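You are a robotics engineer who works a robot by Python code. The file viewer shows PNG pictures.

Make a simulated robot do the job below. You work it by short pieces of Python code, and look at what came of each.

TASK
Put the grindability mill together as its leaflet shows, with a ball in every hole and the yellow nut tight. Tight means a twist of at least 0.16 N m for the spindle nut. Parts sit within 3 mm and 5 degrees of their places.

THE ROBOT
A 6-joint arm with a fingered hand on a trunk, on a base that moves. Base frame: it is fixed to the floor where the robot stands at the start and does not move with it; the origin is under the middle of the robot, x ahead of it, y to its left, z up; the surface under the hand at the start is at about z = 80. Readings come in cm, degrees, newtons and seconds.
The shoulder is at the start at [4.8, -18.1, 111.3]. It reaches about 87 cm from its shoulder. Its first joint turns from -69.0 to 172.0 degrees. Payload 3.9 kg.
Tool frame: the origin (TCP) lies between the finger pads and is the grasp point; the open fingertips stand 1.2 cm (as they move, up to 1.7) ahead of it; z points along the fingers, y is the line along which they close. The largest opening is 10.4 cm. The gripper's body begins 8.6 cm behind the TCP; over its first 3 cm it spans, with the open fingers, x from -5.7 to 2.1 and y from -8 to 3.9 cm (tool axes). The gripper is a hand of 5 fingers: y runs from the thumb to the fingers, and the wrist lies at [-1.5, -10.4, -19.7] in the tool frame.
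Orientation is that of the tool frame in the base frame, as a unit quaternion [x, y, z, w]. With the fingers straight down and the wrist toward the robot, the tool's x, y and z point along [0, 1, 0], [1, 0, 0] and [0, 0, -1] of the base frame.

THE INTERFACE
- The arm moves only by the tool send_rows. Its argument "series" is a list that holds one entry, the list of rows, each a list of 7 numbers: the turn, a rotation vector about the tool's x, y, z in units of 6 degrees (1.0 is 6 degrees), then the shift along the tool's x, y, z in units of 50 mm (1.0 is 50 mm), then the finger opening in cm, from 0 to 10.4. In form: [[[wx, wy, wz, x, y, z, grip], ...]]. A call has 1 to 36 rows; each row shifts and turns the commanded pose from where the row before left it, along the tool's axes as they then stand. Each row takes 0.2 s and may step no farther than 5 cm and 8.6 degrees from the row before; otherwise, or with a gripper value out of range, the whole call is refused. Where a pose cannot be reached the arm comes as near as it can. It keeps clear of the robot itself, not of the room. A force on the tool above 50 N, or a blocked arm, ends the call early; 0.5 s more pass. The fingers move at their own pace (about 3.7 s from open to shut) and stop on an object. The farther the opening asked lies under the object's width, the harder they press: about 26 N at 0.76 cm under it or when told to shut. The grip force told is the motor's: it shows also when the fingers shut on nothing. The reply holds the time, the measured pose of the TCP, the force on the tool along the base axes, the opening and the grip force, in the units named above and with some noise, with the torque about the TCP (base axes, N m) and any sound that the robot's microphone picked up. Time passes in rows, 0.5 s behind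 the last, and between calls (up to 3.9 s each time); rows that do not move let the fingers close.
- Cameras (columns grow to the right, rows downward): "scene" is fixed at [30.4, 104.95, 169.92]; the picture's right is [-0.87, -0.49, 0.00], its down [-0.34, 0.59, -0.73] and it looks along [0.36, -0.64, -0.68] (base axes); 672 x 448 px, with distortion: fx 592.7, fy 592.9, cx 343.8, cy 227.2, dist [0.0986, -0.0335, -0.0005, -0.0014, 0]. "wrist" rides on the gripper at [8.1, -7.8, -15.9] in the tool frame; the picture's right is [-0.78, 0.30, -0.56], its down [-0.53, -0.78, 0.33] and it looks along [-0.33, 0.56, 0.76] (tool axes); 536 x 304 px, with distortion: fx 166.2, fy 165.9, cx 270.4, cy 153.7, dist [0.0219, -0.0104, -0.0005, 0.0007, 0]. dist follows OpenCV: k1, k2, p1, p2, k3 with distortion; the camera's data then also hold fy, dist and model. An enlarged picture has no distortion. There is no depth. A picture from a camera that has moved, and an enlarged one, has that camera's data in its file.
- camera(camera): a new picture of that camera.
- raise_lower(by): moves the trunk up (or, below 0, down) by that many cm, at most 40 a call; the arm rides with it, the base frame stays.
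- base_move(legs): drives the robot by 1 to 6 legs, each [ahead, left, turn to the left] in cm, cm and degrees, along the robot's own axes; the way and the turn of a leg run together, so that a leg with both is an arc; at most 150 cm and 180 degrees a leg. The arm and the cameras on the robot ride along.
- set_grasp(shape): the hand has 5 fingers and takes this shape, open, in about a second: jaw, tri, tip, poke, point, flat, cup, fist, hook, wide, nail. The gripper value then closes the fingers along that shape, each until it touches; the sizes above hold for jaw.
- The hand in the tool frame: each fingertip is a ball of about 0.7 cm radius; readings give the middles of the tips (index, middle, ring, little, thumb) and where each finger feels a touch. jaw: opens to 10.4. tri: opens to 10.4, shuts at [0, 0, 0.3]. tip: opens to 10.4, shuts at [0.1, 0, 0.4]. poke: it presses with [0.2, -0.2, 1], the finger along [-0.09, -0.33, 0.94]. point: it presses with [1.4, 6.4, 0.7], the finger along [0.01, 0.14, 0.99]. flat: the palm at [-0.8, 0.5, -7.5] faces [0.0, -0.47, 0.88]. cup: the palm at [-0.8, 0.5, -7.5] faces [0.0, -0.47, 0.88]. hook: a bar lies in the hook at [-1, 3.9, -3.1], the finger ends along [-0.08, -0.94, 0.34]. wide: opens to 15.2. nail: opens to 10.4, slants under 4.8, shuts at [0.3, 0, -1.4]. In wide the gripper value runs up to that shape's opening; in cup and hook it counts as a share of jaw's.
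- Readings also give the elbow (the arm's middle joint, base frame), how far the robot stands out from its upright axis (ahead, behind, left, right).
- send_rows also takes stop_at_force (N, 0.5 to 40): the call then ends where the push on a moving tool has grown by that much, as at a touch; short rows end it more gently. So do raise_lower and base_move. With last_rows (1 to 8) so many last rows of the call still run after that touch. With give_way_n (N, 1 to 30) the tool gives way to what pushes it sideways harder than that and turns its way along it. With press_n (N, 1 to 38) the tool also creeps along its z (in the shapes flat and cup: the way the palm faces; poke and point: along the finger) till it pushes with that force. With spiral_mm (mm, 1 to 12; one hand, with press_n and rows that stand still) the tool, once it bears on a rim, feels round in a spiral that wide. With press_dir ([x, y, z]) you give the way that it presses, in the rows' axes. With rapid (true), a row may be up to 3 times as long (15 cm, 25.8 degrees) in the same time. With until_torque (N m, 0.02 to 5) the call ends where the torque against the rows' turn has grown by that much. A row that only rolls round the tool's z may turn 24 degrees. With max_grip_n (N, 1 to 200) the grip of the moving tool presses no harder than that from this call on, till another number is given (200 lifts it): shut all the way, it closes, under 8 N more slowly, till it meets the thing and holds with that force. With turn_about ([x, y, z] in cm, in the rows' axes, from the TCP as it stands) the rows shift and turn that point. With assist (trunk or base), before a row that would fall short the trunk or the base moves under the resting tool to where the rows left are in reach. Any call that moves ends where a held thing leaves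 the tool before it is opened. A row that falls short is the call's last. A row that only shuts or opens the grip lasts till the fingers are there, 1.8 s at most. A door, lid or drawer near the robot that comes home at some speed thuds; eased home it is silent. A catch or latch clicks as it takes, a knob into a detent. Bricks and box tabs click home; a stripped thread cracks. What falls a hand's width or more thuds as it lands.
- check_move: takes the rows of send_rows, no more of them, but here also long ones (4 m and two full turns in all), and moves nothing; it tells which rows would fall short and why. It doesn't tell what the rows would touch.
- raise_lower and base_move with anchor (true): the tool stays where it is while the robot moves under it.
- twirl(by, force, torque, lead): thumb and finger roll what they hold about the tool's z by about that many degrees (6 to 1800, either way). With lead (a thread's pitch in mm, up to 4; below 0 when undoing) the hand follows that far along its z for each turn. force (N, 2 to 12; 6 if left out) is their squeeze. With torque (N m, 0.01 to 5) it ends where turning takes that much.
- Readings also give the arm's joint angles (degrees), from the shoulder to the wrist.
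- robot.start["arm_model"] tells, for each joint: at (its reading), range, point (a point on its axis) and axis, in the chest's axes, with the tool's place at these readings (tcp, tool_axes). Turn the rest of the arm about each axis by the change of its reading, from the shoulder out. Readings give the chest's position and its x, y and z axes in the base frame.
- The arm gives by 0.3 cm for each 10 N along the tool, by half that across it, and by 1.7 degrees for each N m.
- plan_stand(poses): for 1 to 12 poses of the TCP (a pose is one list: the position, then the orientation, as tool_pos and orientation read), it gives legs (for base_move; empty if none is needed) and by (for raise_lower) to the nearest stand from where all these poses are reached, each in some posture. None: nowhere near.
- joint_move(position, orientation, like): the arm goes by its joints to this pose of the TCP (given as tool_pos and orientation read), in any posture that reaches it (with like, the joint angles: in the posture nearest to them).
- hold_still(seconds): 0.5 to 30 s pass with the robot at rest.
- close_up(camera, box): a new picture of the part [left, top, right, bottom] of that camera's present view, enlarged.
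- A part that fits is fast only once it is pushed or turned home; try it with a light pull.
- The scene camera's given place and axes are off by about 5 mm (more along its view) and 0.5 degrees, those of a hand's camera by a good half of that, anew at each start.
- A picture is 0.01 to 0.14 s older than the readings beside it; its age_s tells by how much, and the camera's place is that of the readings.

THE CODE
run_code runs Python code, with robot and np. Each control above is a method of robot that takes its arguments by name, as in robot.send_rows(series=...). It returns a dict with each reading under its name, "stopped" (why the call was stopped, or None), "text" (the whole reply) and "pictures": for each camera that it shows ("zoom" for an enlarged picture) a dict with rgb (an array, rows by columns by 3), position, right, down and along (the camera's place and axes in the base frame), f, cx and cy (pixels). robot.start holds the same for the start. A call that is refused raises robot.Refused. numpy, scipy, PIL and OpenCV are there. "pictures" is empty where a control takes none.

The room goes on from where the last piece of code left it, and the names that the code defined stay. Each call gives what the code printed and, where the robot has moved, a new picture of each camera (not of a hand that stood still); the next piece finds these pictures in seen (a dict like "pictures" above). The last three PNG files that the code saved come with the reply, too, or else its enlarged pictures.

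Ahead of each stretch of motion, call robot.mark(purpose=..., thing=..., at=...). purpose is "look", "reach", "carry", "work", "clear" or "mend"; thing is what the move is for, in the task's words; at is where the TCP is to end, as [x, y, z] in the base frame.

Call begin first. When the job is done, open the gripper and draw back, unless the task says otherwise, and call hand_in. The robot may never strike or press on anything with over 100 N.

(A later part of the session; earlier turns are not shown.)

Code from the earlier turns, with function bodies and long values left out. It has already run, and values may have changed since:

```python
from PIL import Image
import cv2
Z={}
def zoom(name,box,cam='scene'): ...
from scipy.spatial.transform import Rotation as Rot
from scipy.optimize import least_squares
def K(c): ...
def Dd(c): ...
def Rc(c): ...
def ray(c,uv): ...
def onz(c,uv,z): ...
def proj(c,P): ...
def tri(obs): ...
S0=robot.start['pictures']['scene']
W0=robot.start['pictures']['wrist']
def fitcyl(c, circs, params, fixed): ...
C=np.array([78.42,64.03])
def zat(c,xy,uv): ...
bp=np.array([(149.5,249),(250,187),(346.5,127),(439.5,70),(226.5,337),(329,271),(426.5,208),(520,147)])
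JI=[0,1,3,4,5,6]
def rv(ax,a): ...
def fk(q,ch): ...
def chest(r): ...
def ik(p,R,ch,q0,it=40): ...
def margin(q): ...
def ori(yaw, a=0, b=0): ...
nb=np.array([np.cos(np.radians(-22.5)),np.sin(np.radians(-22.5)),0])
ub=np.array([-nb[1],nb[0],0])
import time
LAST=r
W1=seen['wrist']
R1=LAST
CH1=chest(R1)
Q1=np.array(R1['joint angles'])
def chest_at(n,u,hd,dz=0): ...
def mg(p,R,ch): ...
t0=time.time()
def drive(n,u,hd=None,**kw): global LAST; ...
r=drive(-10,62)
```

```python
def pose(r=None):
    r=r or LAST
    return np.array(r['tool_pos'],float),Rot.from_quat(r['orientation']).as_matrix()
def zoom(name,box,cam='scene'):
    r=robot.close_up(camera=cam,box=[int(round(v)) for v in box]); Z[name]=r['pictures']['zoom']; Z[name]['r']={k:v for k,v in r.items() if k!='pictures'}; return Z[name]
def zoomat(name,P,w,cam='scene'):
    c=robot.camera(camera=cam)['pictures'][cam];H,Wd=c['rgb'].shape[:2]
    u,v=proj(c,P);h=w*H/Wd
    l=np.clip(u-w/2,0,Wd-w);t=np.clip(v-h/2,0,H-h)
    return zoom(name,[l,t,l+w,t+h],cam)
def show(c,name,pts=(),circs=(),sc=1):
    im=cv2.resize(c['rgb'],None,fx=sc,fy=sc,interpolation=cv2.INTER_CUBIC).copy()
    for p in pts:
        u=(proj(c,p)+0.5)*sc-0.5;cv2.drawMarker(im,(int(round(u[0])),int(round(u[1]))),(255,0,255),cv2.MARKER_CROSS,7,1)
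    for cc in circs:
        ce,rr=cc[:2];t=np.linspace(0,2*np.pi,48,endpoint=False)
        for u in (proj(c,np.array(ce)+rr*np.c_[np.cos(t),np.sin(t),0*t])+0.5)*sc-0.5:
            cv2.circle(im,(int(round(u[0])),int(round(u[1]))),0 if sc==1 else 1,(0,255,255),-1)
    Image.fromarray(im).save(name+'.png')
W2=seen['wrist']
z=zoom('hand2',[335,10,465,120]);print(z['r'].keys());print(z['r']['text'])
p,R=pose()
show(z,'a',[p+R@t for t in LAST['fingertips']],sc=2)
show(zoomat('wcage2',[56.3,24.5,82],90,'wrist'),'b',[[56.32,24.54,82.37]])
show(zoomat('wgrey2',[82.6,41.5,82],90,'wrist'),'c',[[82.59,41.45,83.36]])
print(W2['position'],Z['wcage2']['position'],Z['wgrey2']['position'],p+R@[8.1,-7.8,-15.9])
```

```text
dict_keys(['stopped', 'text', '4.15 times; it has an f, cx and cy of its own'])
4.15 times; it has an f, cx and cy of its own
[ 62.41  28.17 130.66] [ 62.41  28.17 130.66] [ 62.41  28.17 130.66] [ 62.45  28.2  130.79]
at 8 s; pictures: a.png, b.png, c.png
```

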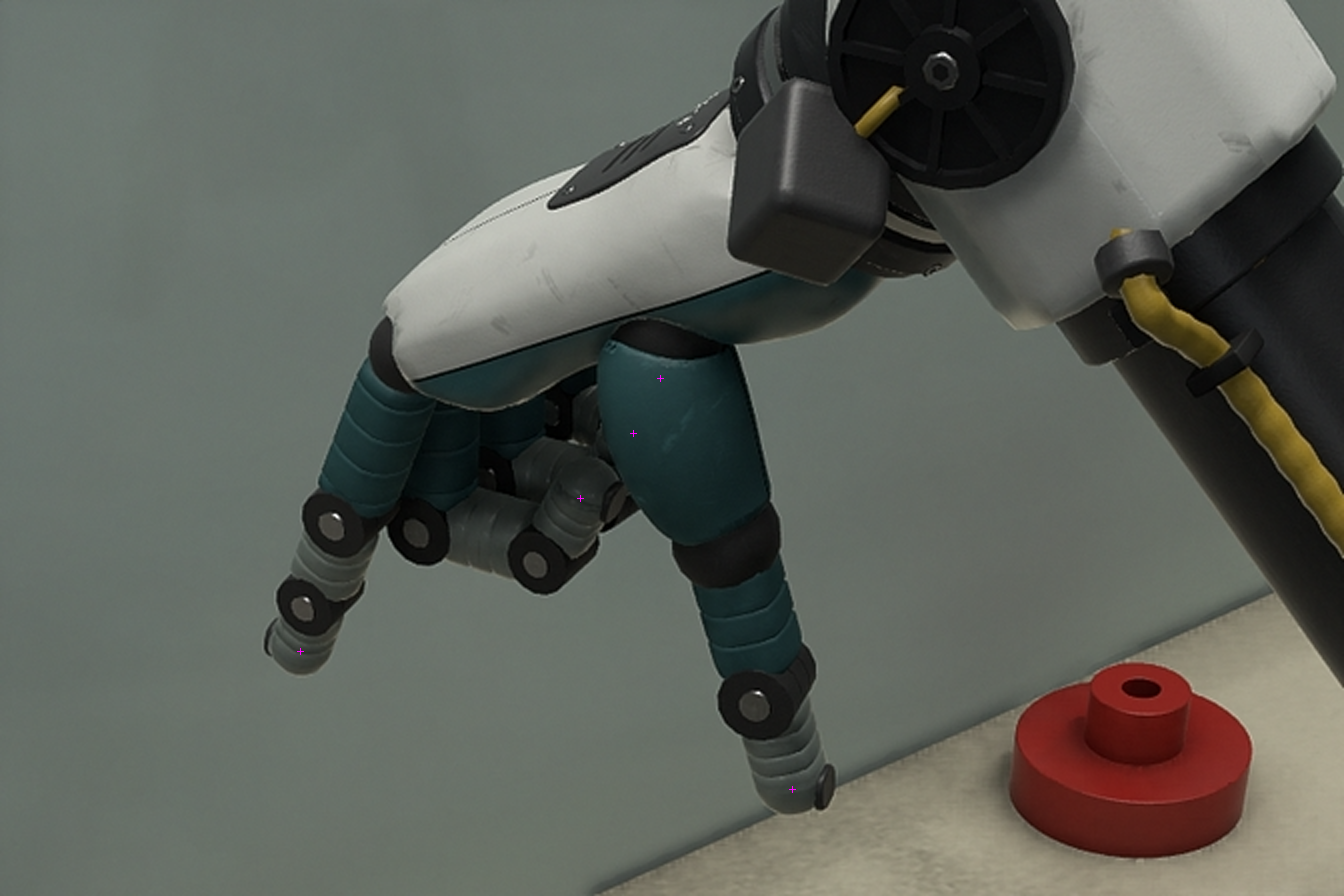

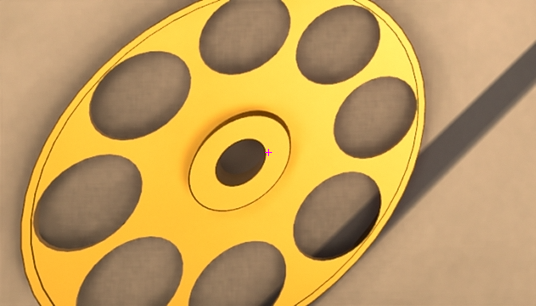

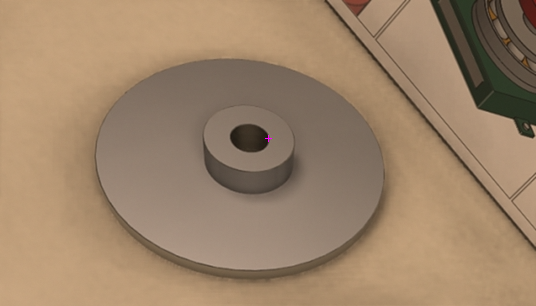

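```python
R2=LAST
z=zoom('wballs2',[0,140,120,245],'wrist');show(z,'a',onz(Z['balls'],bp,82.2),sc=2)
show(zoomat('wred2',[75.6,-38.4,83],90,'wrist'),'b',[[75.65,-38.44,84.13]],sc=2)
z=zoom('wtips2',[220,130,330,260],'wrist')
def toolpose_from_cam(c):
    R=Rc(c).T@CAMR;R=Rot.from_matrix(R).as_matrix()
    return np.array(c['position'])-R@CAMP,R
Rs=[];Ps=[]
for c,r in [(W0,robot.start),(W1,R1),(W2,R2)]:
    p,R=pose(r);print(R.T@(c['position']-p),(Rc(c)@R).ravel().round(4).tolist())
p,R=pose(robot.start);CAMP=R.T@(W0['position']-p);CAMR=Rc(W0)@R
p,R=toolpose_from_cam(z)
show(z,'c',[p+R@t for t in LAST['fingertips']],sc=2)
```

```text
[  8.32  -7.78 -15.91] [-0.7761, 0.2963, -0.5565, -0.5352, -0.7764, 0.3329, -0.3335, 0.5563, 0.7611]
[  8.09  -7.8  -15.98] [-0.7759, 0.2958, -0.5573, -0.5355, -0.776, 0.3335, -0.3338, 0.5571, 0.7604]
[  8.07  -7.84 -15.77] [-0.7767, 0.2951, -0.5566, -0.5341, -0.7768, 0.3335, -0.334, 0.5564, 0.7609]
at 8 s; pictures: a.png, b.png, c.png
```

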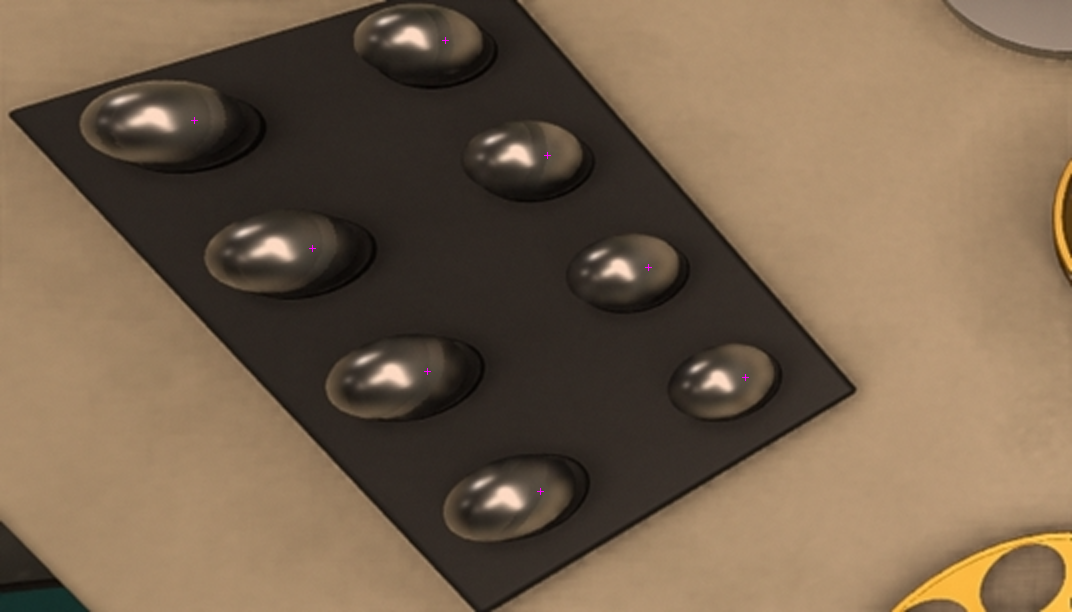

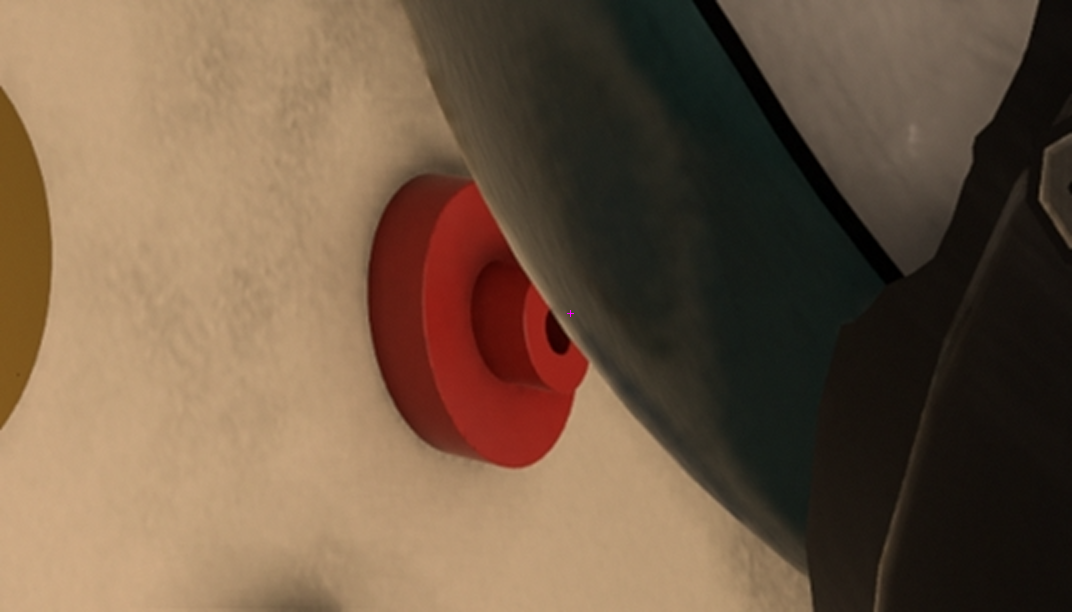

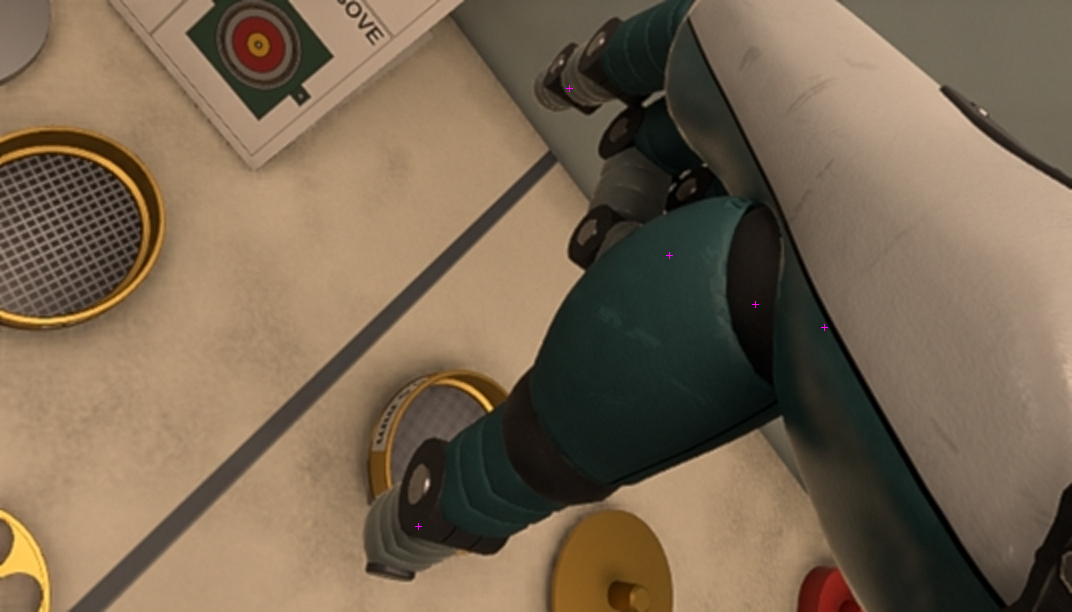

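```python
CAMP=np.array([8.1,-7.8,-15.9])
CAMR=Rot.from_matrix(np.mean([Rc(c)@pose(r)[1] for c,r in [(W0,robot.start),(W1,R1),(W2,R2)]],0)).as_matrix()
h2=lambda u,v,s=2:((u+.5)/s-.5,(v+.5)/s-.5)
OBS=[] # (name or fixed point, cam dict, uv, sigma px, stand)
def ob(n,z,uv,s=1.0,st=0): OBS.append((n,Z[z] if isinstance(z,str) else z,np.array(uv,float),s,st))
ob('cage','cage',(329,188));ob('cage','wcage2',(241,162.5),1,1)
ob('grey','grey',(323,151));ob('grey','wgrey2',(249.5,138),1,1)
ob('red','red',(358,131));ob('red','wred',(284,116));ob('red','wred1',(291.5,136.5));ob('red','wred2',h2(558.5,330),1.5,1)
ob('nut','nut',(341,196));ob('nut','wnut',(258,156.5))
wb=[(419,42),(524,158),(623,270),(722,381),(157,122),(271,251),(387,377),(509,498)]
for i in range(8): ob('b%d'%i,'balls',bp[i]);ob('b%d'%i,'wballs2',h2(*wb[i]),1.5,1)
p,R=toolpose_from_cam(W2);ft=np.array(R2['fingertips'])
ob(p+R@ft[0],'hand2',h2(301,648),1.5,1);ob(p+R@ft[4],'hand2',h2(791,782),1.5,1)
ob(p+R@ft[0],'wtips2',h2(557,87),1.5,1);ob(p+R@ft[4],'wtips2',h2(399,533),2,1)
def iss(c): return abs(c['position'][2]-169.92)<0.01
CAL=dict(s=np.zeros(6),w=np.zeros(6),st={})
def stT(d):
    R=Rot.from_euler('z',d[2],degrees=True).as_matrix();o=np.array([65,40,0.])
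    return R,o-R@o+[d[0],d[1],d[3]]
def corr(c,s=None,w=None,d=None):
    x=(CAL['s'] if s is None else s) if iss(c) else (CAL['w'] if w is None else w)
    M=Rot.from_matrix(Rc(c)).as_matrix();pos=c['position']+M.T@x[:3];M=Rot.from_rotvec(np.radians(x[3:])).as_matrix()@M
    if d is not None:
        R,t=stT(d)
        pos=R@pos+t;M=M@R.T
    o=dict(c);o.update(position=pos,right=M[0],down=M[1],along=M[2]);return o
def BA(sig_st=(0.3,0.3,0.2,0.1),verbose=True):
    names=sorted({o[0] for o in OBS if isinstance(o[0],str)});sts=sorted({o[4] for o in OBS}-{0})
    P0=[tri([(o[1],o[2]) for o in OBS if isinstance(o[0],str) and o[0]==n])[0] for n in names]
    def unpack(x):
        st={k:x[12+4*i:16+4*i] for i,k in enumerate(sts)};st[0]=np.zeros(4)
        return x[:6],x[6:12],st,dict(zip(names,x[12+4*len(sts):].reshape(-1,3)))
    def f(x):
        s,w,st,P=unpack(x);res=[];cache={}
        for n,c,uv,sg,k in OBS:
            if id(c) not in cache: cache[id(c)]=corr(c,s,w,None if iss(c) else st[k])
            if isinstance(n,str):X=P[n]
            else: R,t=stT(st[k]);X=R@n+t
            res+=list((proj(cache[id(c)],X)-uv)/sg)
        res+=list(s/[.4,.4,.7,.35,.35,.35])+list(w/[.25,.25,.35,.2,.2,.2])
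        for k in sts:res+=list(st[k]/sig_st)
        return np.array(res)
    sol=least_squares(f,np.r_[np.zeros(12+4*len(sts)),np.ravel(P0)])
    s,w,st,P=unpack(sol.x);sd=np.sqrt(np.diag(np.linalg.inv(sol.jac.T@sol.jac)));s_,w_,st_,P_=unpack(sd)
    CAL.update(s=s,w=w,st=st,P=P,res=sol.fun)
    if verbose:
        print('cost',2*sol.cost,'s',s,s_,'\nw',w,w_,'\nst',st)
        for n in names:print(n,P[n],P_[n])
BA((0.01,0.01,0.01,0.01));print(CAL['res'].round(1))
BA();print(CAL['res'].round(1))
```

```text
cost 7.690956096220337 s [ 0.12  0.13 -0.26  0.07  0.06 -0.08] [0.19 0.22 0.43 0.1  0.11 0.11] 
w [ 0.23 -0.1   0.17 -0.1   0.15  0.02] [0.06 0.08 0.13 0.11 0.11 0.08] 
st {1: array([ 0., -0.,  0.,  0.]), 0: array([0., 0., 0., 0.])}
b0 [67.55 53.22 82.23] [0.12 0.15 0.23]
b1 [65.66 48.61 82.18] [0.11 0.14 0.23]
b2 [63.74 44.04 82.23] [0.11 0.13 0.23]
b3 [61.82 39.43 82.18] [0.11 0.12 0.23]
b4 [62.74 55.28 82.31] [0.12 0.15 0.23]
b5 [60.78 50.73 82.39] [0.11 0.14 0.23]
b6 [58.87 46.15 82.39] [0.11 0.13 0.22]
b7 [57.03 41.45 82.24] [0.11 0.12 0.23]
cage [56.08 25.01 82.46] [0.1  0.11 0.21]
grey [82.35 41.89 83.47] [0.13 0.12 0.21]
nut [ 55.66 -60.57  81.55] [0.13 0.26 0.27]
red [ 75.39 -37.86  84.13] [0.1  0.1  0.13]
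[-0.   0.   0.   0.   0.1  0.   0.1 -0.1 -0.2 -0.1  0.8  0.7 -1.4 -0.4  0.5 -0.2  0.1  0.1  0.1 -0.2  0.   0.   0.  -0.1 -0.  -0.  -0.   0.  -0.1
 -0.  -0.   0.3 -0.1 -0.  -0.   0.3  0.1  0.   0.  -0.2  0.   0.   0.  -0.1  0.1  0.   0.  -0.2 -0.  -0.   0.   0.1 -0.1 -0.7  0.2  0.6  0.2  0.2
 -0.1 -0.4  0.3  0.3 -0.4  0.2  0.2 -0.2  0.9 -0.4  0.5 -0.5  0.7  0.1  0.1 -0.   0.   0. ]
cost 6.7705351772281706 s [-0.02  0.02 -0.34  0.09  0.04 -0.16] [0.3  0.27 0.47 0.11 0.12 0.15] 
w [ 0.24 -0.11  0.16 -0.07  0.14 -0.06] [0.07 0.08 0.13 0.14 0.12 0.12] 
st {1: array([ 0.12, -0.08,  0.  ,  0.02]), 0: array([0., 0., 0., 0.])}
b0 [67.73 53.2  82.2 ] [0.25 0.23 0.27]
b1 [65.82 48.59 82.15] [0.24 0.22 0.27]
b2 [63.89 44.02 82.19] [0.23 0.22 0.27]
b3 [61.97 39.4  82.14] [0.22 0.22 0.27]
b4 [62.91 55.28 82.28] [0.25 0.23 0.27]
b5 [60.94 50.72 82.36] [0.24 0.22 0.27]
b6 [59.02 46.14 82.35] [0.23 0.22 0.27]
b7 [57.17 41.43 82.2 ] [0.22 0.22 0.27]
cage [56.2  24.97 82.41] [0.19 0.21 0.25]
grey [82.53 41.83 83.44] [0.26 0.22 0.26]
nut [ 55.65 -60.59  81.52] [0.15 0.33 0.34]
red [ 75.41 -37.87  84.14] [0.13 0.11 0.17]
[-0.   0.   0.   0.   0.1  0.1  0.1 -0.2 -0.2 -0.   0.8  0.6 -1.2 -0.4  0.3 -0.   0.1  0.1  0.1 -0.2  0.   0.   0.  -0.1 -0.  -0.  -0.   0.  -0.1
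 -0.  -0.   0.3 -0.1 -0.  -0.   0.3  0.1  0.   0.  -0.2  0.   0.   0.  -0.1  0.1  0.   0.  -0.2 -0.  -0.   0.   0.1 -0.1 -0.6  0.1  0.4  0.1  0.3
 -0.  -0.3 -0.   0.1 -0.5  0.3  0.1 -0.5  1.  -0.4  0.5 -0.4  0.7 -0.3  0.4 -0.3  0.   0.2]
at 8 s; pictures: none, as the robot has not moved
```

```python
from scipy.spatial.transform import Slerp
from scipy.ndimage import gaussian_filter1d
BA((0.01,0.01,0.01,0.01),False)
def now():
    return toolpose_from_cam(robot.camera(camera='wrist')['pictures']['wrist'])
GRIP=10.4
def traj(start,wps,v=3.5,w=7.0,blend=0.6,acc=2.0):
    # wps: (p,R,grip[,v]); returns list of (p,R,grip) per row, corners rounded, eased at both ends
    P=[np.array(start[0],float)]+[np.array(a[0],float) for a in wps];Rr=[start[1]]+[a[1] for a in wps];G=[GRIP]+[a[2] for a in wps]
    T=[0]
    for i,a in enumerate(wps):
        vv=a[3] if len(a)>3 else v
        T.append(T[-1]+max(np.linalg.norm(P[i+1]-P[i])/vv,np.degrees(Rot.from_matrix(Rr[i].T@Rr[i+1]).magnitude())/w,0.05))
    T=np.array(T);dt=0.02;pad=2.5*blend
    t=np.arange(-pad,T[-1]+pad+dt,dt);tc=np.clip(t,0,T[-1])
    X=np.array([np.interp(tc,T,np.array(P)[:,k]) for k in range(3)]).T
    Qq=Slerp(T,Rot.from_matrix(Rr))(tc).as_quat()
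    for i in range(1,len(Qq)):
        if Qq[i]@Qq[i-1]<0:Qq[i]*=-1
    X=gaussian_filter1d(X,blend/dt,axis=0,mode='nearest',truncate=2.5);Qq=gaussian_filter1d(Qq,blend/dt,axis=0,mode='nearest',truncate=2.5)
    a0,a1=-0.55*pad,T[-1]+0.55*pad;n=int(np.ceil(a1-a0));out=[]
    for s in np.linspace(a0,a1,n+1)[1:]:
        i=int(round((s+pad)/dt));out.append((X[i],Rot.from_quat(Qq[i]).as_matrix(),float(np.interp(s,T,G))))
    out[-1]=(P[-1],Rr[-1],G[-1]);return out
def torows(start,tr):
    p,R=start;rows=[]
    for p2,R2,g in tr:
        rows.append([float(x) for x in np.r_[np.degrees(Rot.from_matrix(R.T@R2).as_rotvec())/6,R.T@(p2-p)/5,g]]);p,R=p2,R2
    return rows
def brief(r):
    keys=['tool_pos','wrist_force','ft_torque','finger_gap','grasp_force']
    skip=('orientation','elbow','trunk travel','robot x','stands out','chest','shape','fingertips')
    print('; '.join(l for l in r['text'].split('\n') if not l.startswith(skip)),'| tips',r['fingertips'][0],r['fingertips'][4],'| stopped',r['stopped'])
def send(rows,**kw):
    global LAST,GRIP
    for i in range(0,len(rows),36):
        LAST=robot.send_rows(series=[rows[i:i+36]],**kw);GRIP=rows[i:i+36][-1][6]
        if LAST['stopped']:break
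    brief(LAST);return LAST
def sim(tr,q=None):
    q=np.array(LAST['joint angles']) if q is None else q;ch=chest(LAST);out=[]
    for p,R,g in tr:
        q,e=ik(p,R,ch,q);out.append(np.r_[q[JI],e,margin(q),fk(q,ch)[2][2]])
    return np.array(out)
def go(wps,dry=False,v=3.5,w=7.0,blend=0.6,start=None,tail=(),**kw):
    st=start or now();tr=traj(st,wps,v,w,blend);rows=torows(st,tr)+list(tail)
    ck=robot.check_move(series=[rows[:36]])
    if dry: print(len(rows),ck['text']);return tr
    return send(rows,**kw)
sc=corr(Z['cage']);CG=CAL['P']['cage'].copy()
hs=onz(sc,np.array([(300,119),(401,141),(459,206),(441,280),(352,316),(248,292),(192,224),(215,152)]),CG[2]-1.15)-CG
print(hs.mean(0),np.hypot(hs[:,0],hs[:,1]),np.degrees(np.arctan2(hs[:,1],hs[:,0]))%45)
print('hole dia',np.linalg.norm(np.diff(onz(sc,np.array([(306,316),(398,316)]),81.3),axis=0)))
c=corr(Z['hand2']);p,R=toolpose_from_cam(W2)
for n,uv,x in [('midPIP',(418,532),-0.3),('midDIP',(537,564),-0.2),('ringPIP',(486,476),-2.1),('idxPIP',(331,525),1.2),('idxDIP',(302,608),.9),('thumbIP',(754,705),.9),('palm',(490,411),1.2),('palm2',(570,375),1.2)]:
    o=R.T@(c['position']-p);d=R.T@ray(c,h2(*uv));print(n,o+d*(x-o[0])/d[0])
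for y in (-20,0):
    tr=go([(CG+[0,0,5],ori(y,27),4.6)],dry=True);print(sim(tr)[[0,5,-1]])
```

```text
[-0.02  0.   -1.15] [3.96 3.98 4.01 4.03 3.99 3.97 3.98 3.98] [34.69 33.93 34.57 34.7  34.72 34.58 34.83 34.37]
hole dia 2.6493058607535853
midPIP [-0.3   3.16 -3.15]
midDIP [-0.2   0.28 -3.21]
ringPIP [-2.1   2.46 -3.81]
idxPIP [ 1.2   4.48 -3.68]
idxDIP [ 0.9   5.31 -1.34]
thumbIP [ 0.9  -5.34 -1.98]
palm [ 1.2   0.87 -7.2 ]
palm2 [ 1.2  -0.88 -8.43]
11 every row is in reach
fingertips at the last pose, as now bent (base frame): [[61.5, 23.2, 87.5], [54.6, 22.4, 91.4], [53.7, 20.9, 91.4], [53.2, 19.7, 91.5], [50.4, 27.2, 87.5]]
[[ 40.57  33.16  94.26  33.8  -96.77   3.58   0.    18.23  35.45  24.75 114.05]
 [  4.53  45.58 109.02  43.3  -67.08  30.81   0.    34.98  20.04  19.01 110.32]
 [-14.98  40.56 106.02  38.96 -42.65  40.29   0.02  37.98  11.59  21.02 108.13]]
11 every row is in reach
fingertips at the last pose, as now bent (base frame): [[61.8, 25.1, 87.5], [55.6, 22.1, 91.4], [55.3, 20.3, 91.4], [55.2, 19.0, 91.6], [50.0, 25.1, 87.5]]
[[ 40.75  33.25  93.98  34.32 -96.87   2.95   0.    18.13  35.49  24.7  114.14]
 [  7.85  47.54 104.84  54.98 -68.24  16.7    0.    39.16  21.25  18.25 111.45]
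 [ -8.56  46.14  99.02  68.03 -47.81   7.29   0.02  44.98  14.78  18.72 110.06]]
at 8 s; pictures: scene, wrist
```

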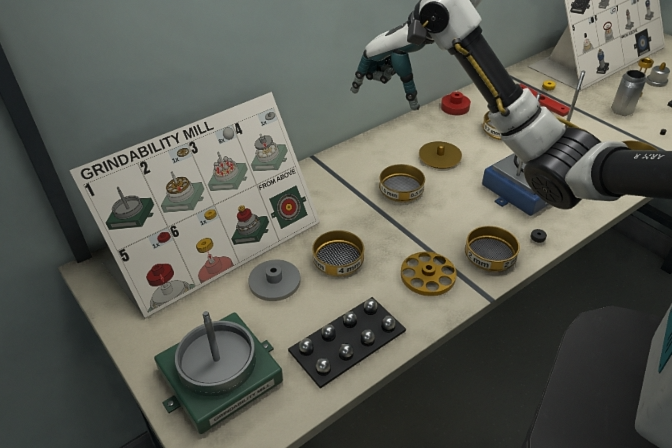

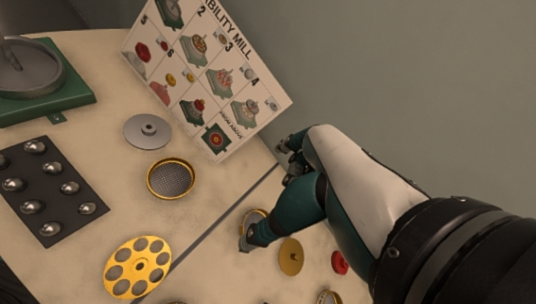

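```python
robot.mark(purpose='reach',thing='ball cage (brass disc with the holes)',at=[56.1,24.9,82.4])
Rg=ori(0,30);TIP=np.array([0,0,0.35])
tgt=CG+[0,0,3.0]-Rg@TIP
r=go([(tgt,Rg,4.4)],v=3.2)
p,R=now();print(tgt,p,np.degrees(Rot.from_matrix(Rg.T@R).as_rotvec()),r['fingertips'],r['chest position'])
tips=[p+R@t for t in r['fingertips']];T3=tips
show(corr(zoomat('hand3',CG+[0,0,4],130)),'a',[tips[0],tips[4],CG],sc=2)
show(corr(zoomat('wcage3',CG+[0,0,1],130,'wrist')),'b',[tips[0],tips[4],CG],sc=2)
```

```text
clock: 11.6; tool_pos: [56.09, 25.19, 86.09]; wrist_force: [-0.3, -0.3, -0.5]; ft_torque: [-0.03, -0.01, 0.0]; finger_gap: 4.37; grasp_force: 0.2; joint angles: [-7.7, 44.8, 0.0, 96.3, 71.5, -47.4, 4.1]; joints allow a turn about the tool's z of: [110.0, -80.0] | tips [0.05, 2.71, 0.41] [0.0, -2.96, 0.33] | stopped None
[56.08 24.84 85.76] [56.21 25.04 86.02] [-0.19 -0.19  0.18] [[0.05, 2.71, 0.41], [-0.86, -0.32, -4.69], [-2.53, -0.76, -5.53], [-3.6, -0.79, -6.3], [0.0, -2.96, 0.33]] [10.7, 60.07, 133.05]
at 12 s; pictures: scene, wrist, a.png, b.png
```

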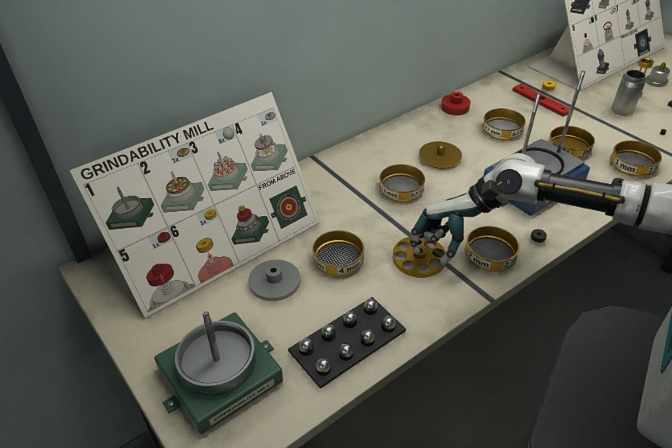

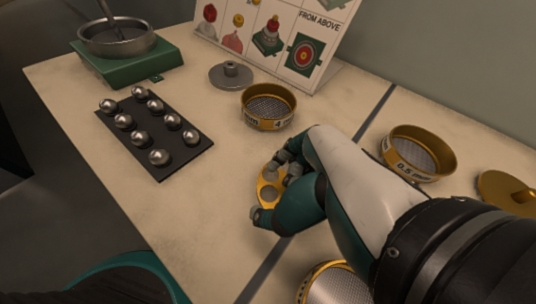

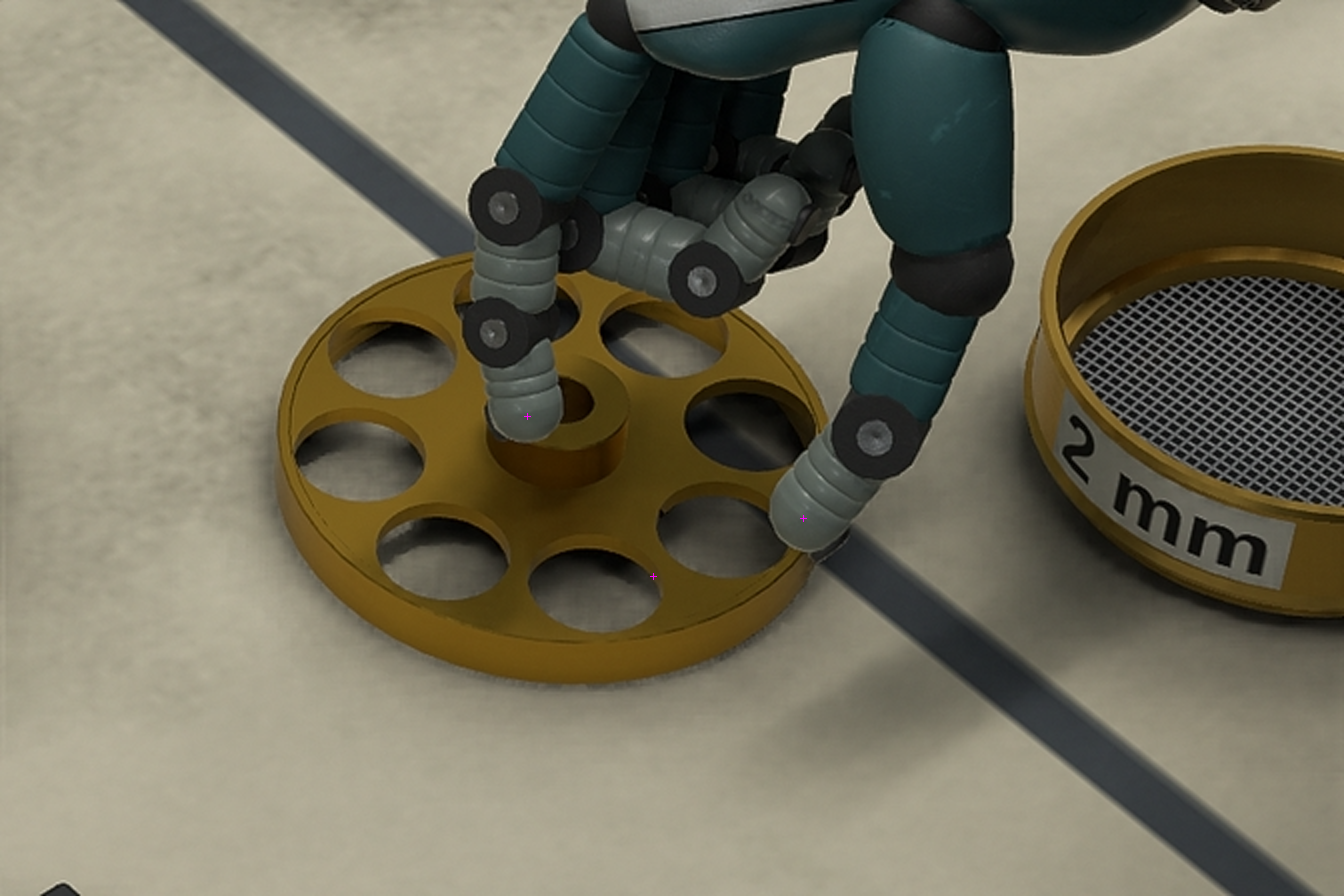

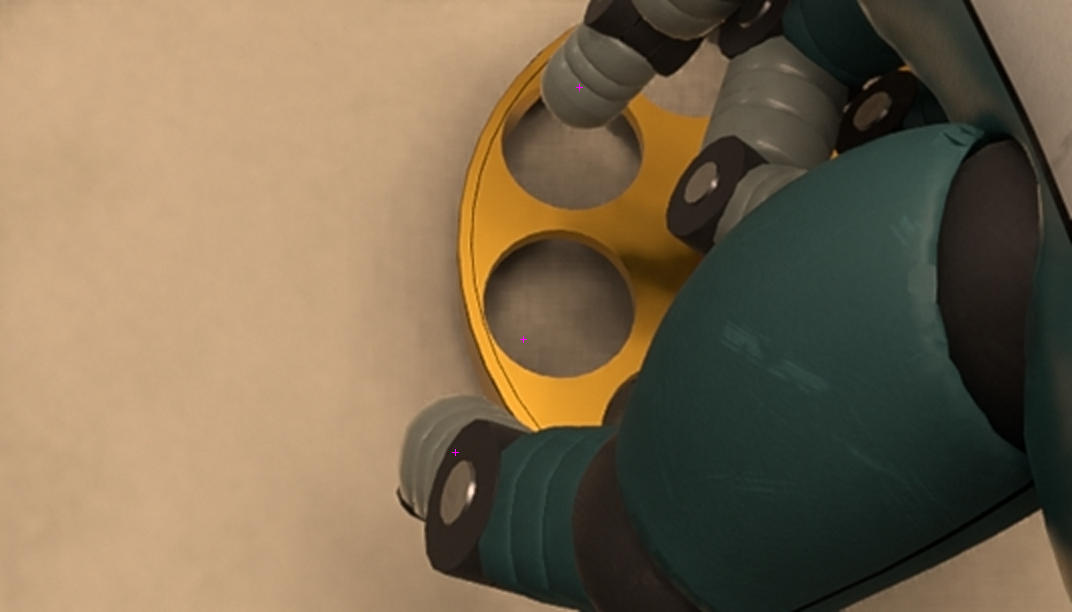

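```python
print(r['text'])
c=corr(Z['hand3'])
hs=onz(c,np.array([h2(*u) for u in [(393,353),(359,456),(443,551),(595,583),(722,529),(749,424),(663,335)]]),81.31)
def fitholes(hs,rr=4.0):
    def f(x):
        d=hs[:,:2]-x[:2];an=np.degrees(np.arctan2(d[:,1],d[:,0]));k=np.round((an-x[2])/45);a=np.radians(x[2]+45*k)
        return (d-rr*np.c_[np.cos(a),np.sin(a)]).ravel()
    c0=least_squares(lambda x:np.hypot(*(hs[:,:2]-x).T)-rr,hs[:,:2].mean(0)).x
    d=hs[0,:2]-c0;s=least_squares(f,np.r_[c0,np.degrees(np.arctan2(d[1],d[0]))%45]);return s.x,np.abs(s.fun).max()
print(fitholes(hs))
a=seen['scene']['rgb'].astype(int);b=S0['rgb'].astype(int)
Image.fromarray(np.clip(np.abs(a-b)*4,0,255).astype('uint8')).resize((1344,896)).save('a.png')
show(corr(zoomat('wmill3',[78.2,64.4,88],120,'wrist')),'b',[[78.2,64.45,96.8]],[([78.2,64.45,86.75],6.5)],sc=2)
show(corr(zoom('wballs3',[80,50,270,190],'wrist')),'c',[CAL['P']['b%d'%i] for i in range(8)]+[CAL['P']['grey']],sc=2)
```

```text
clock: 11.6
tool_pos: [56.09, 25.19, 86.09]
orientation: [0.684, 0.682, 0.183, -0.181]
wrist_force: [-0.3, -0.3, -0.5]
ft_torque: [-0.03, -0.01, 0.0]
finger_gap: 4.37
grasp_force: 0.2
shape: tip
fingertips: [[0.05, 2.71, 0.41], [-0.86, -0.32, -4.69], [-2.53, -0.76, -5.53], [-3.6, -0.79, -6.3], [0.0, -2.96, 0.33]]
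joint angles: [-7.7, 44.8, 0.0, 96.3, 71.5, -47.4, 4.1]
elbow: [14.82, 19.3, 109.59]
joints allow a turn about the tool's z of: [110.0, -80.0]
trunk travel left (down, up): [-43.3, 2.4]
robot x, y, heading: [13.42, 60.95, 0.9]
stands out: [47.1, 30.6, 29.1, 52.2]
chest position: [10.7, 60.07, 133.05]
chest axes: [[0.9999, 0.0134, -0.0021], [-0.0134, 0.9999, 0.0036], [0.0021, -0.0035, 1.0]]
(array([59.65, 21.47, 35.63]), np.float64(0.08841410543837203))
at 12 s; pictures: a.png, b.png, c.png
```

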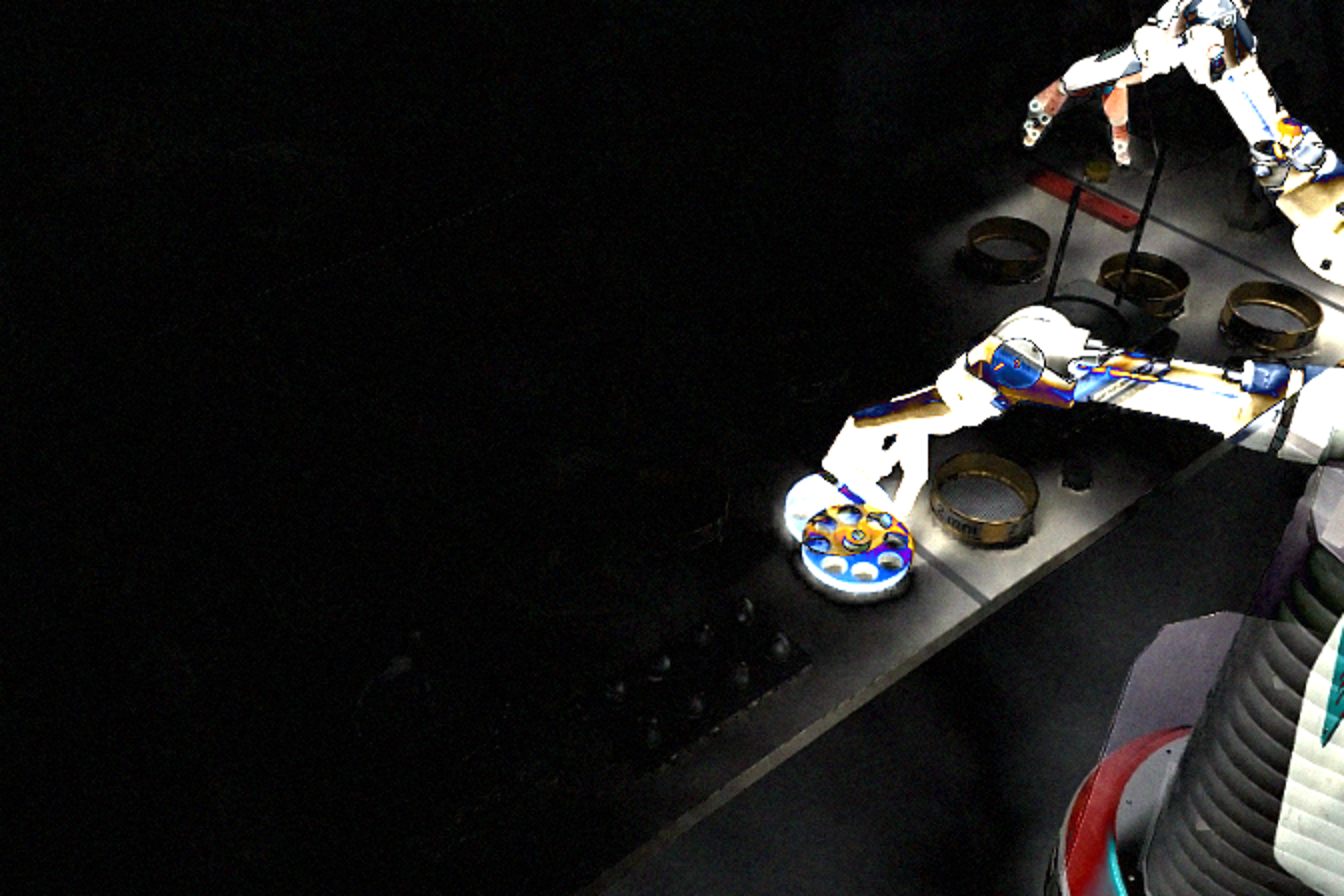

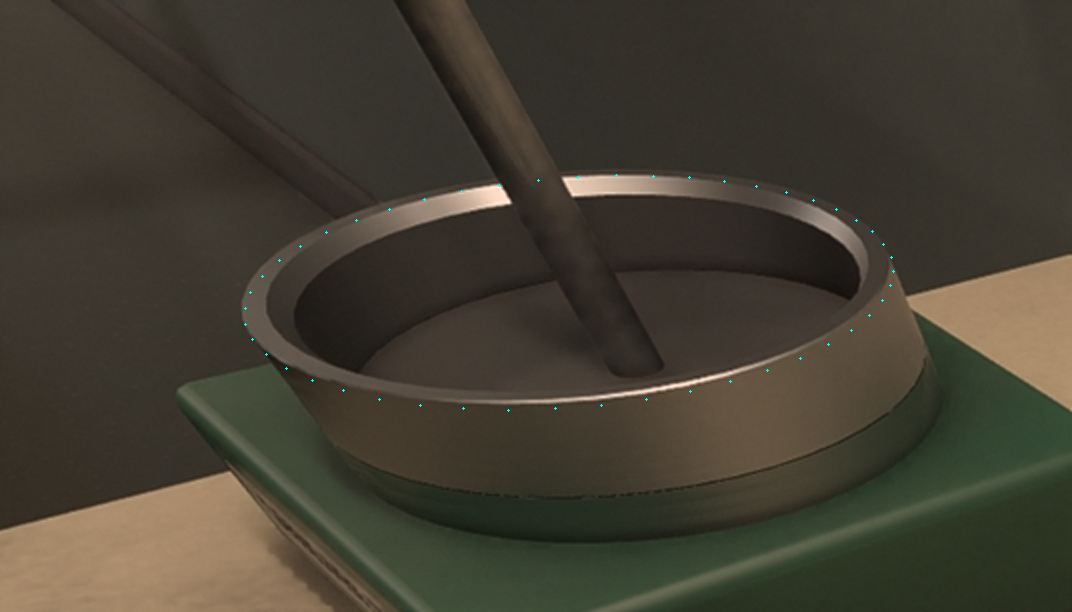

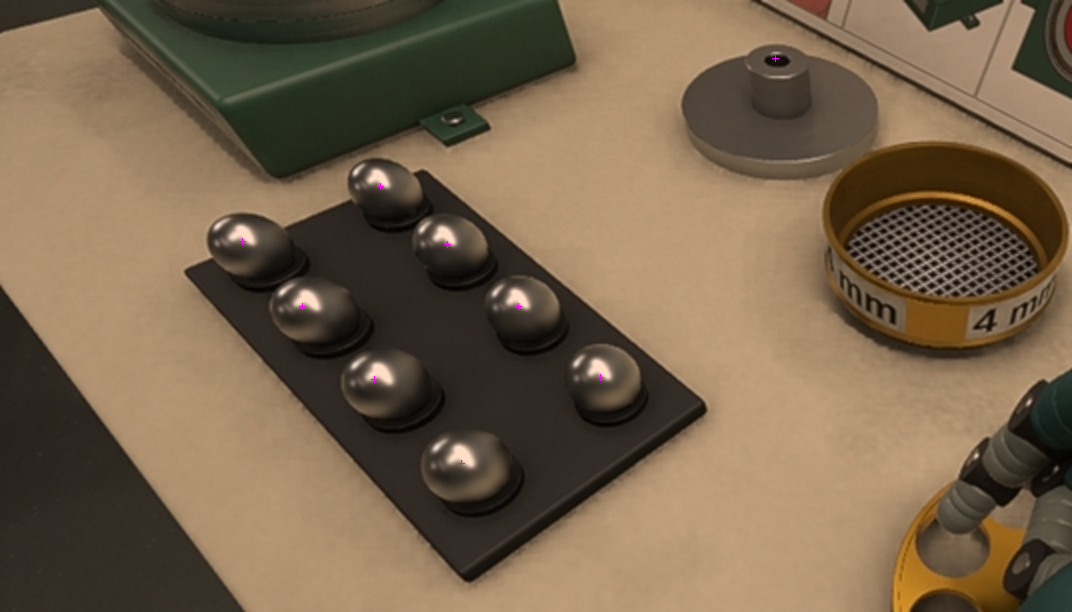

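```python
wb=[(386,188),(450,246),(523,310),(604,380),(251,246),(315,311),(386,385),(468,468)]
for i in range(8): ob('b%d'%i,'wballs3',h2(*wb[i]),1.0,1)
ob('grey','wballs3',h2(777,60.5),.7,1)
ob(T3[0],'hand3',h2(526,407),2,1);ob(T3[4],'hand3',h2(806,516),2,1)
ob(T3[0],'wcage3',h2(585,85),1.5,1);ob(T3[4],'wcage3',h2(454,452),3,1)
ob('screw','mill2',(559,183));ob('screw','wballs3',h2(453,117),1,1)
ob('foot','mill2',(342,241));ob('foot','wmill3',h2(636,366),1,1)
ob('h1','hand3',h2(443,551));ob('h1','wcage3',h2(572,145),1.5,1)
ob('h2','hand3',h2(595,583));ob('h2','wcage3',h2(559,303),1,1)
BA((0.01,0.01,0.01,0.01));print(CAL['res'].round(1))
c=corr(Z['hand3'])
hs=onz(c,np.array([h2(*u) for u in [(393,353),(359,456),(443,551),(595,583),(722,529),(749,424),(663,335)]]),CAL['P']['h2'][2]);print(fitholes(hs))
print(robot.check_move(series=[[[0,0,0,0,0,0,4.4]]])['text'],T3[0],T3[4])
```

```text
cost 34.4970386896617 s [ 0.26  0.2  -0.59  0.08  0.16 -0.1 ] [0.16 0.17 0.15 0.09 0.08 0.07] 
w [ 0.12 -0.01  0.32 -0.2  -0.03  0.08] [0.04 0.05 0.08 0.09 0.07 0.06] 
st {1: array([ 0.,  0.,  0., -0.]), 0: array([0., 0., 0., 0.])}
b0 [67.69 53.18 81.84] [0.07 0.06 0.09]
b1 [65.76 48.57 81.83] [0.06 0.06 0.09]
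b2 [63.84 43.96 81.85] [0.06 0.06 0.09]
b3 [61.91 39.34 81.83] [0.06 0.06 0.09]
b4 [62.86 55.22 81.84] [0.06 0.06 0.08]
b5 [60.9  50.62 81.9 ] [0.06 0.06 0.08]
b6 [58.97 46.02 81.9 ] [0.06 0.06 0.08]
b7 [57.1  41.34 81.83] [0.05 0.06 0.08]
cage [56.16 24.86 82.09] [0.05 0.06 0.09]
foot [78.29 64.55 84.68] [0.08 0.07 0.08]
grey [82.54 41.84 83.15] [0.07 0.06 0.09]
h1 [60.32 25.38 81.11] [0.06 0.06 0.1 ]
h2 [57.34 24.71 81.13] [0.05 0.05 0.09]
nut [ 55.74 -60.67  81.4 ] [0.11 0.25 0.25]
red [ 75.49 -37.94  84.  ] [0.08 0.06 0.11]
screw [74.75 55.99 80.48] [0.08 0.07 0.1 ]
[-0.7  0.1  0.1  0.7  0.5  0.3 -0.  -0.9 -0.1 -0.1  1.6  0.5 -1.9 -0.5 -0.9  0.1 -0.  -0.  -0.   0.1 -0.1 -0.2  0.1 -0.4 -0.1 -0.2 -0.6 -0.2 -0.1
  0.  -0.1  0.4 -0.3 -0.1 -0.4  0.4  0.1  0.1  0.9 -0.2 -0.   0.1  1.5  0.1  0.1  0.2  1.4  0.1 -0.   0.1  0.   0.4  0.4 -0.9  0.1  0.   0.8 -0.4
  0.3 -0.  -0.5  0.7  0.4  0.4  0.2 -0.2  0.2  0.1 -1.   0.  -1.6  0.1 -1.2 -0.2  0.1 -0.3  0.8 -0.1  0.7  0.9 -0.5 -1.1 -0.9 -0.1  0.6 -0.   0.
  0.   0.  -0.1 -0.2 -0.3 -0.2  0.4  0.3  0.3  0.3 -0.6  0.3  0.2  0.1 -0.3  0.7  0.5 -0.8  0.2  0.5 -0.3  0.5 -0.   0.9 -1.  -0.2  0.4  0.1  0.
  0.1 -0. ]
(array([59.68, 21.48, 35.65]), np.float64(0.07698269091335908))
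every row is in reach
fingertips at the last pose, as now bent (base frame): [[58.8, 25.1, 85.6], [55.6, 21.8, 89.6], [55.3, 19.9, 89.6], [55.2, 18.7, 89.5], [53.0, 25.0, 85.7]] [58.92 25.28 85.69] [53.25 25.22 85.73]
at 12 s; pictures: scene, wrist
```

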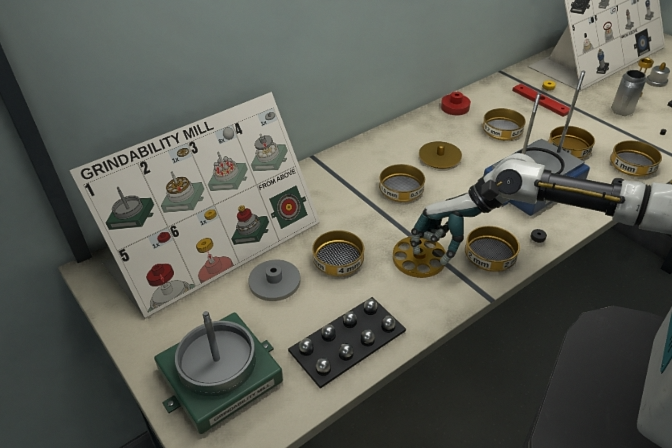

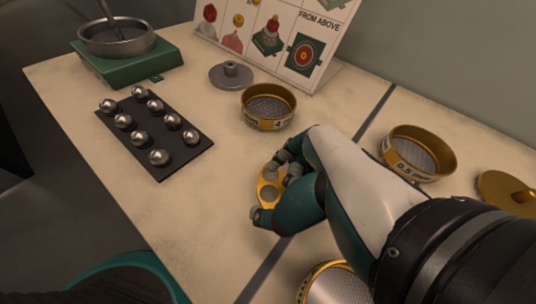

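```python
CG=np.array([59.68,21.48,82.25]);TIP=np.array([0.03,-0.1,0.38])
tgt=np.r_[CG[:2],82.0]-Rg@TIP
robot.mark(purpose='reach',thing='ball cage (brass disc with the holes)',at=tgt.round(1).tolist())
r=go([(tgt+[0,0,2.6],Rg,4.4,1.8),(tgt,Rg,4.4,0.7)],blend=0.6)
def tips():
    p,R=now();return [p+R@LAST['fingertips'][0],p+R@LAST['fingertips'][4]]
T4=tips();print(T4,np.mean(T4,0))
cc=[(CG,1.4),(CG,0.7),(CG-[0,0,1.15],5.6)]
show(corr(zoomat('hand4',CG+[0,0,2],90)),'a',T4,cc,sc=2)
show(corr(zoomat('wcage4',CG+[0,0,0],130,'wrist')),'b',T4,cc,sc=2)
```

```text
clock: 13.7; tool_pos: [59.64, 21.25, 82.24]; wrist_force: [-0.2, -0.4, 0.6]; ft_torque: [-0.02, 0.02, 0.03]; finger_gap: 4.39; grasp_force: 0.0; touch: [-, -, -, -, [-0.39, -3.01, 0.94]]; joint angles: [6.7, 39.2, 0.0, 73.9, 77.2, -53.5, -14.3]; joints allow a turn about the tool's z of: [130.0, -30.0] | tips [0.05, 2.71, 0.41] [0.0, -2.96, 0.33] | stopped None
[array([62.17, 21.28, 81.72]), array([56.5 , 21.15, 81.76])] [59.34 21.22 81.74]
at 14 s; pictures: scene, wrist, a.png, b.png
```

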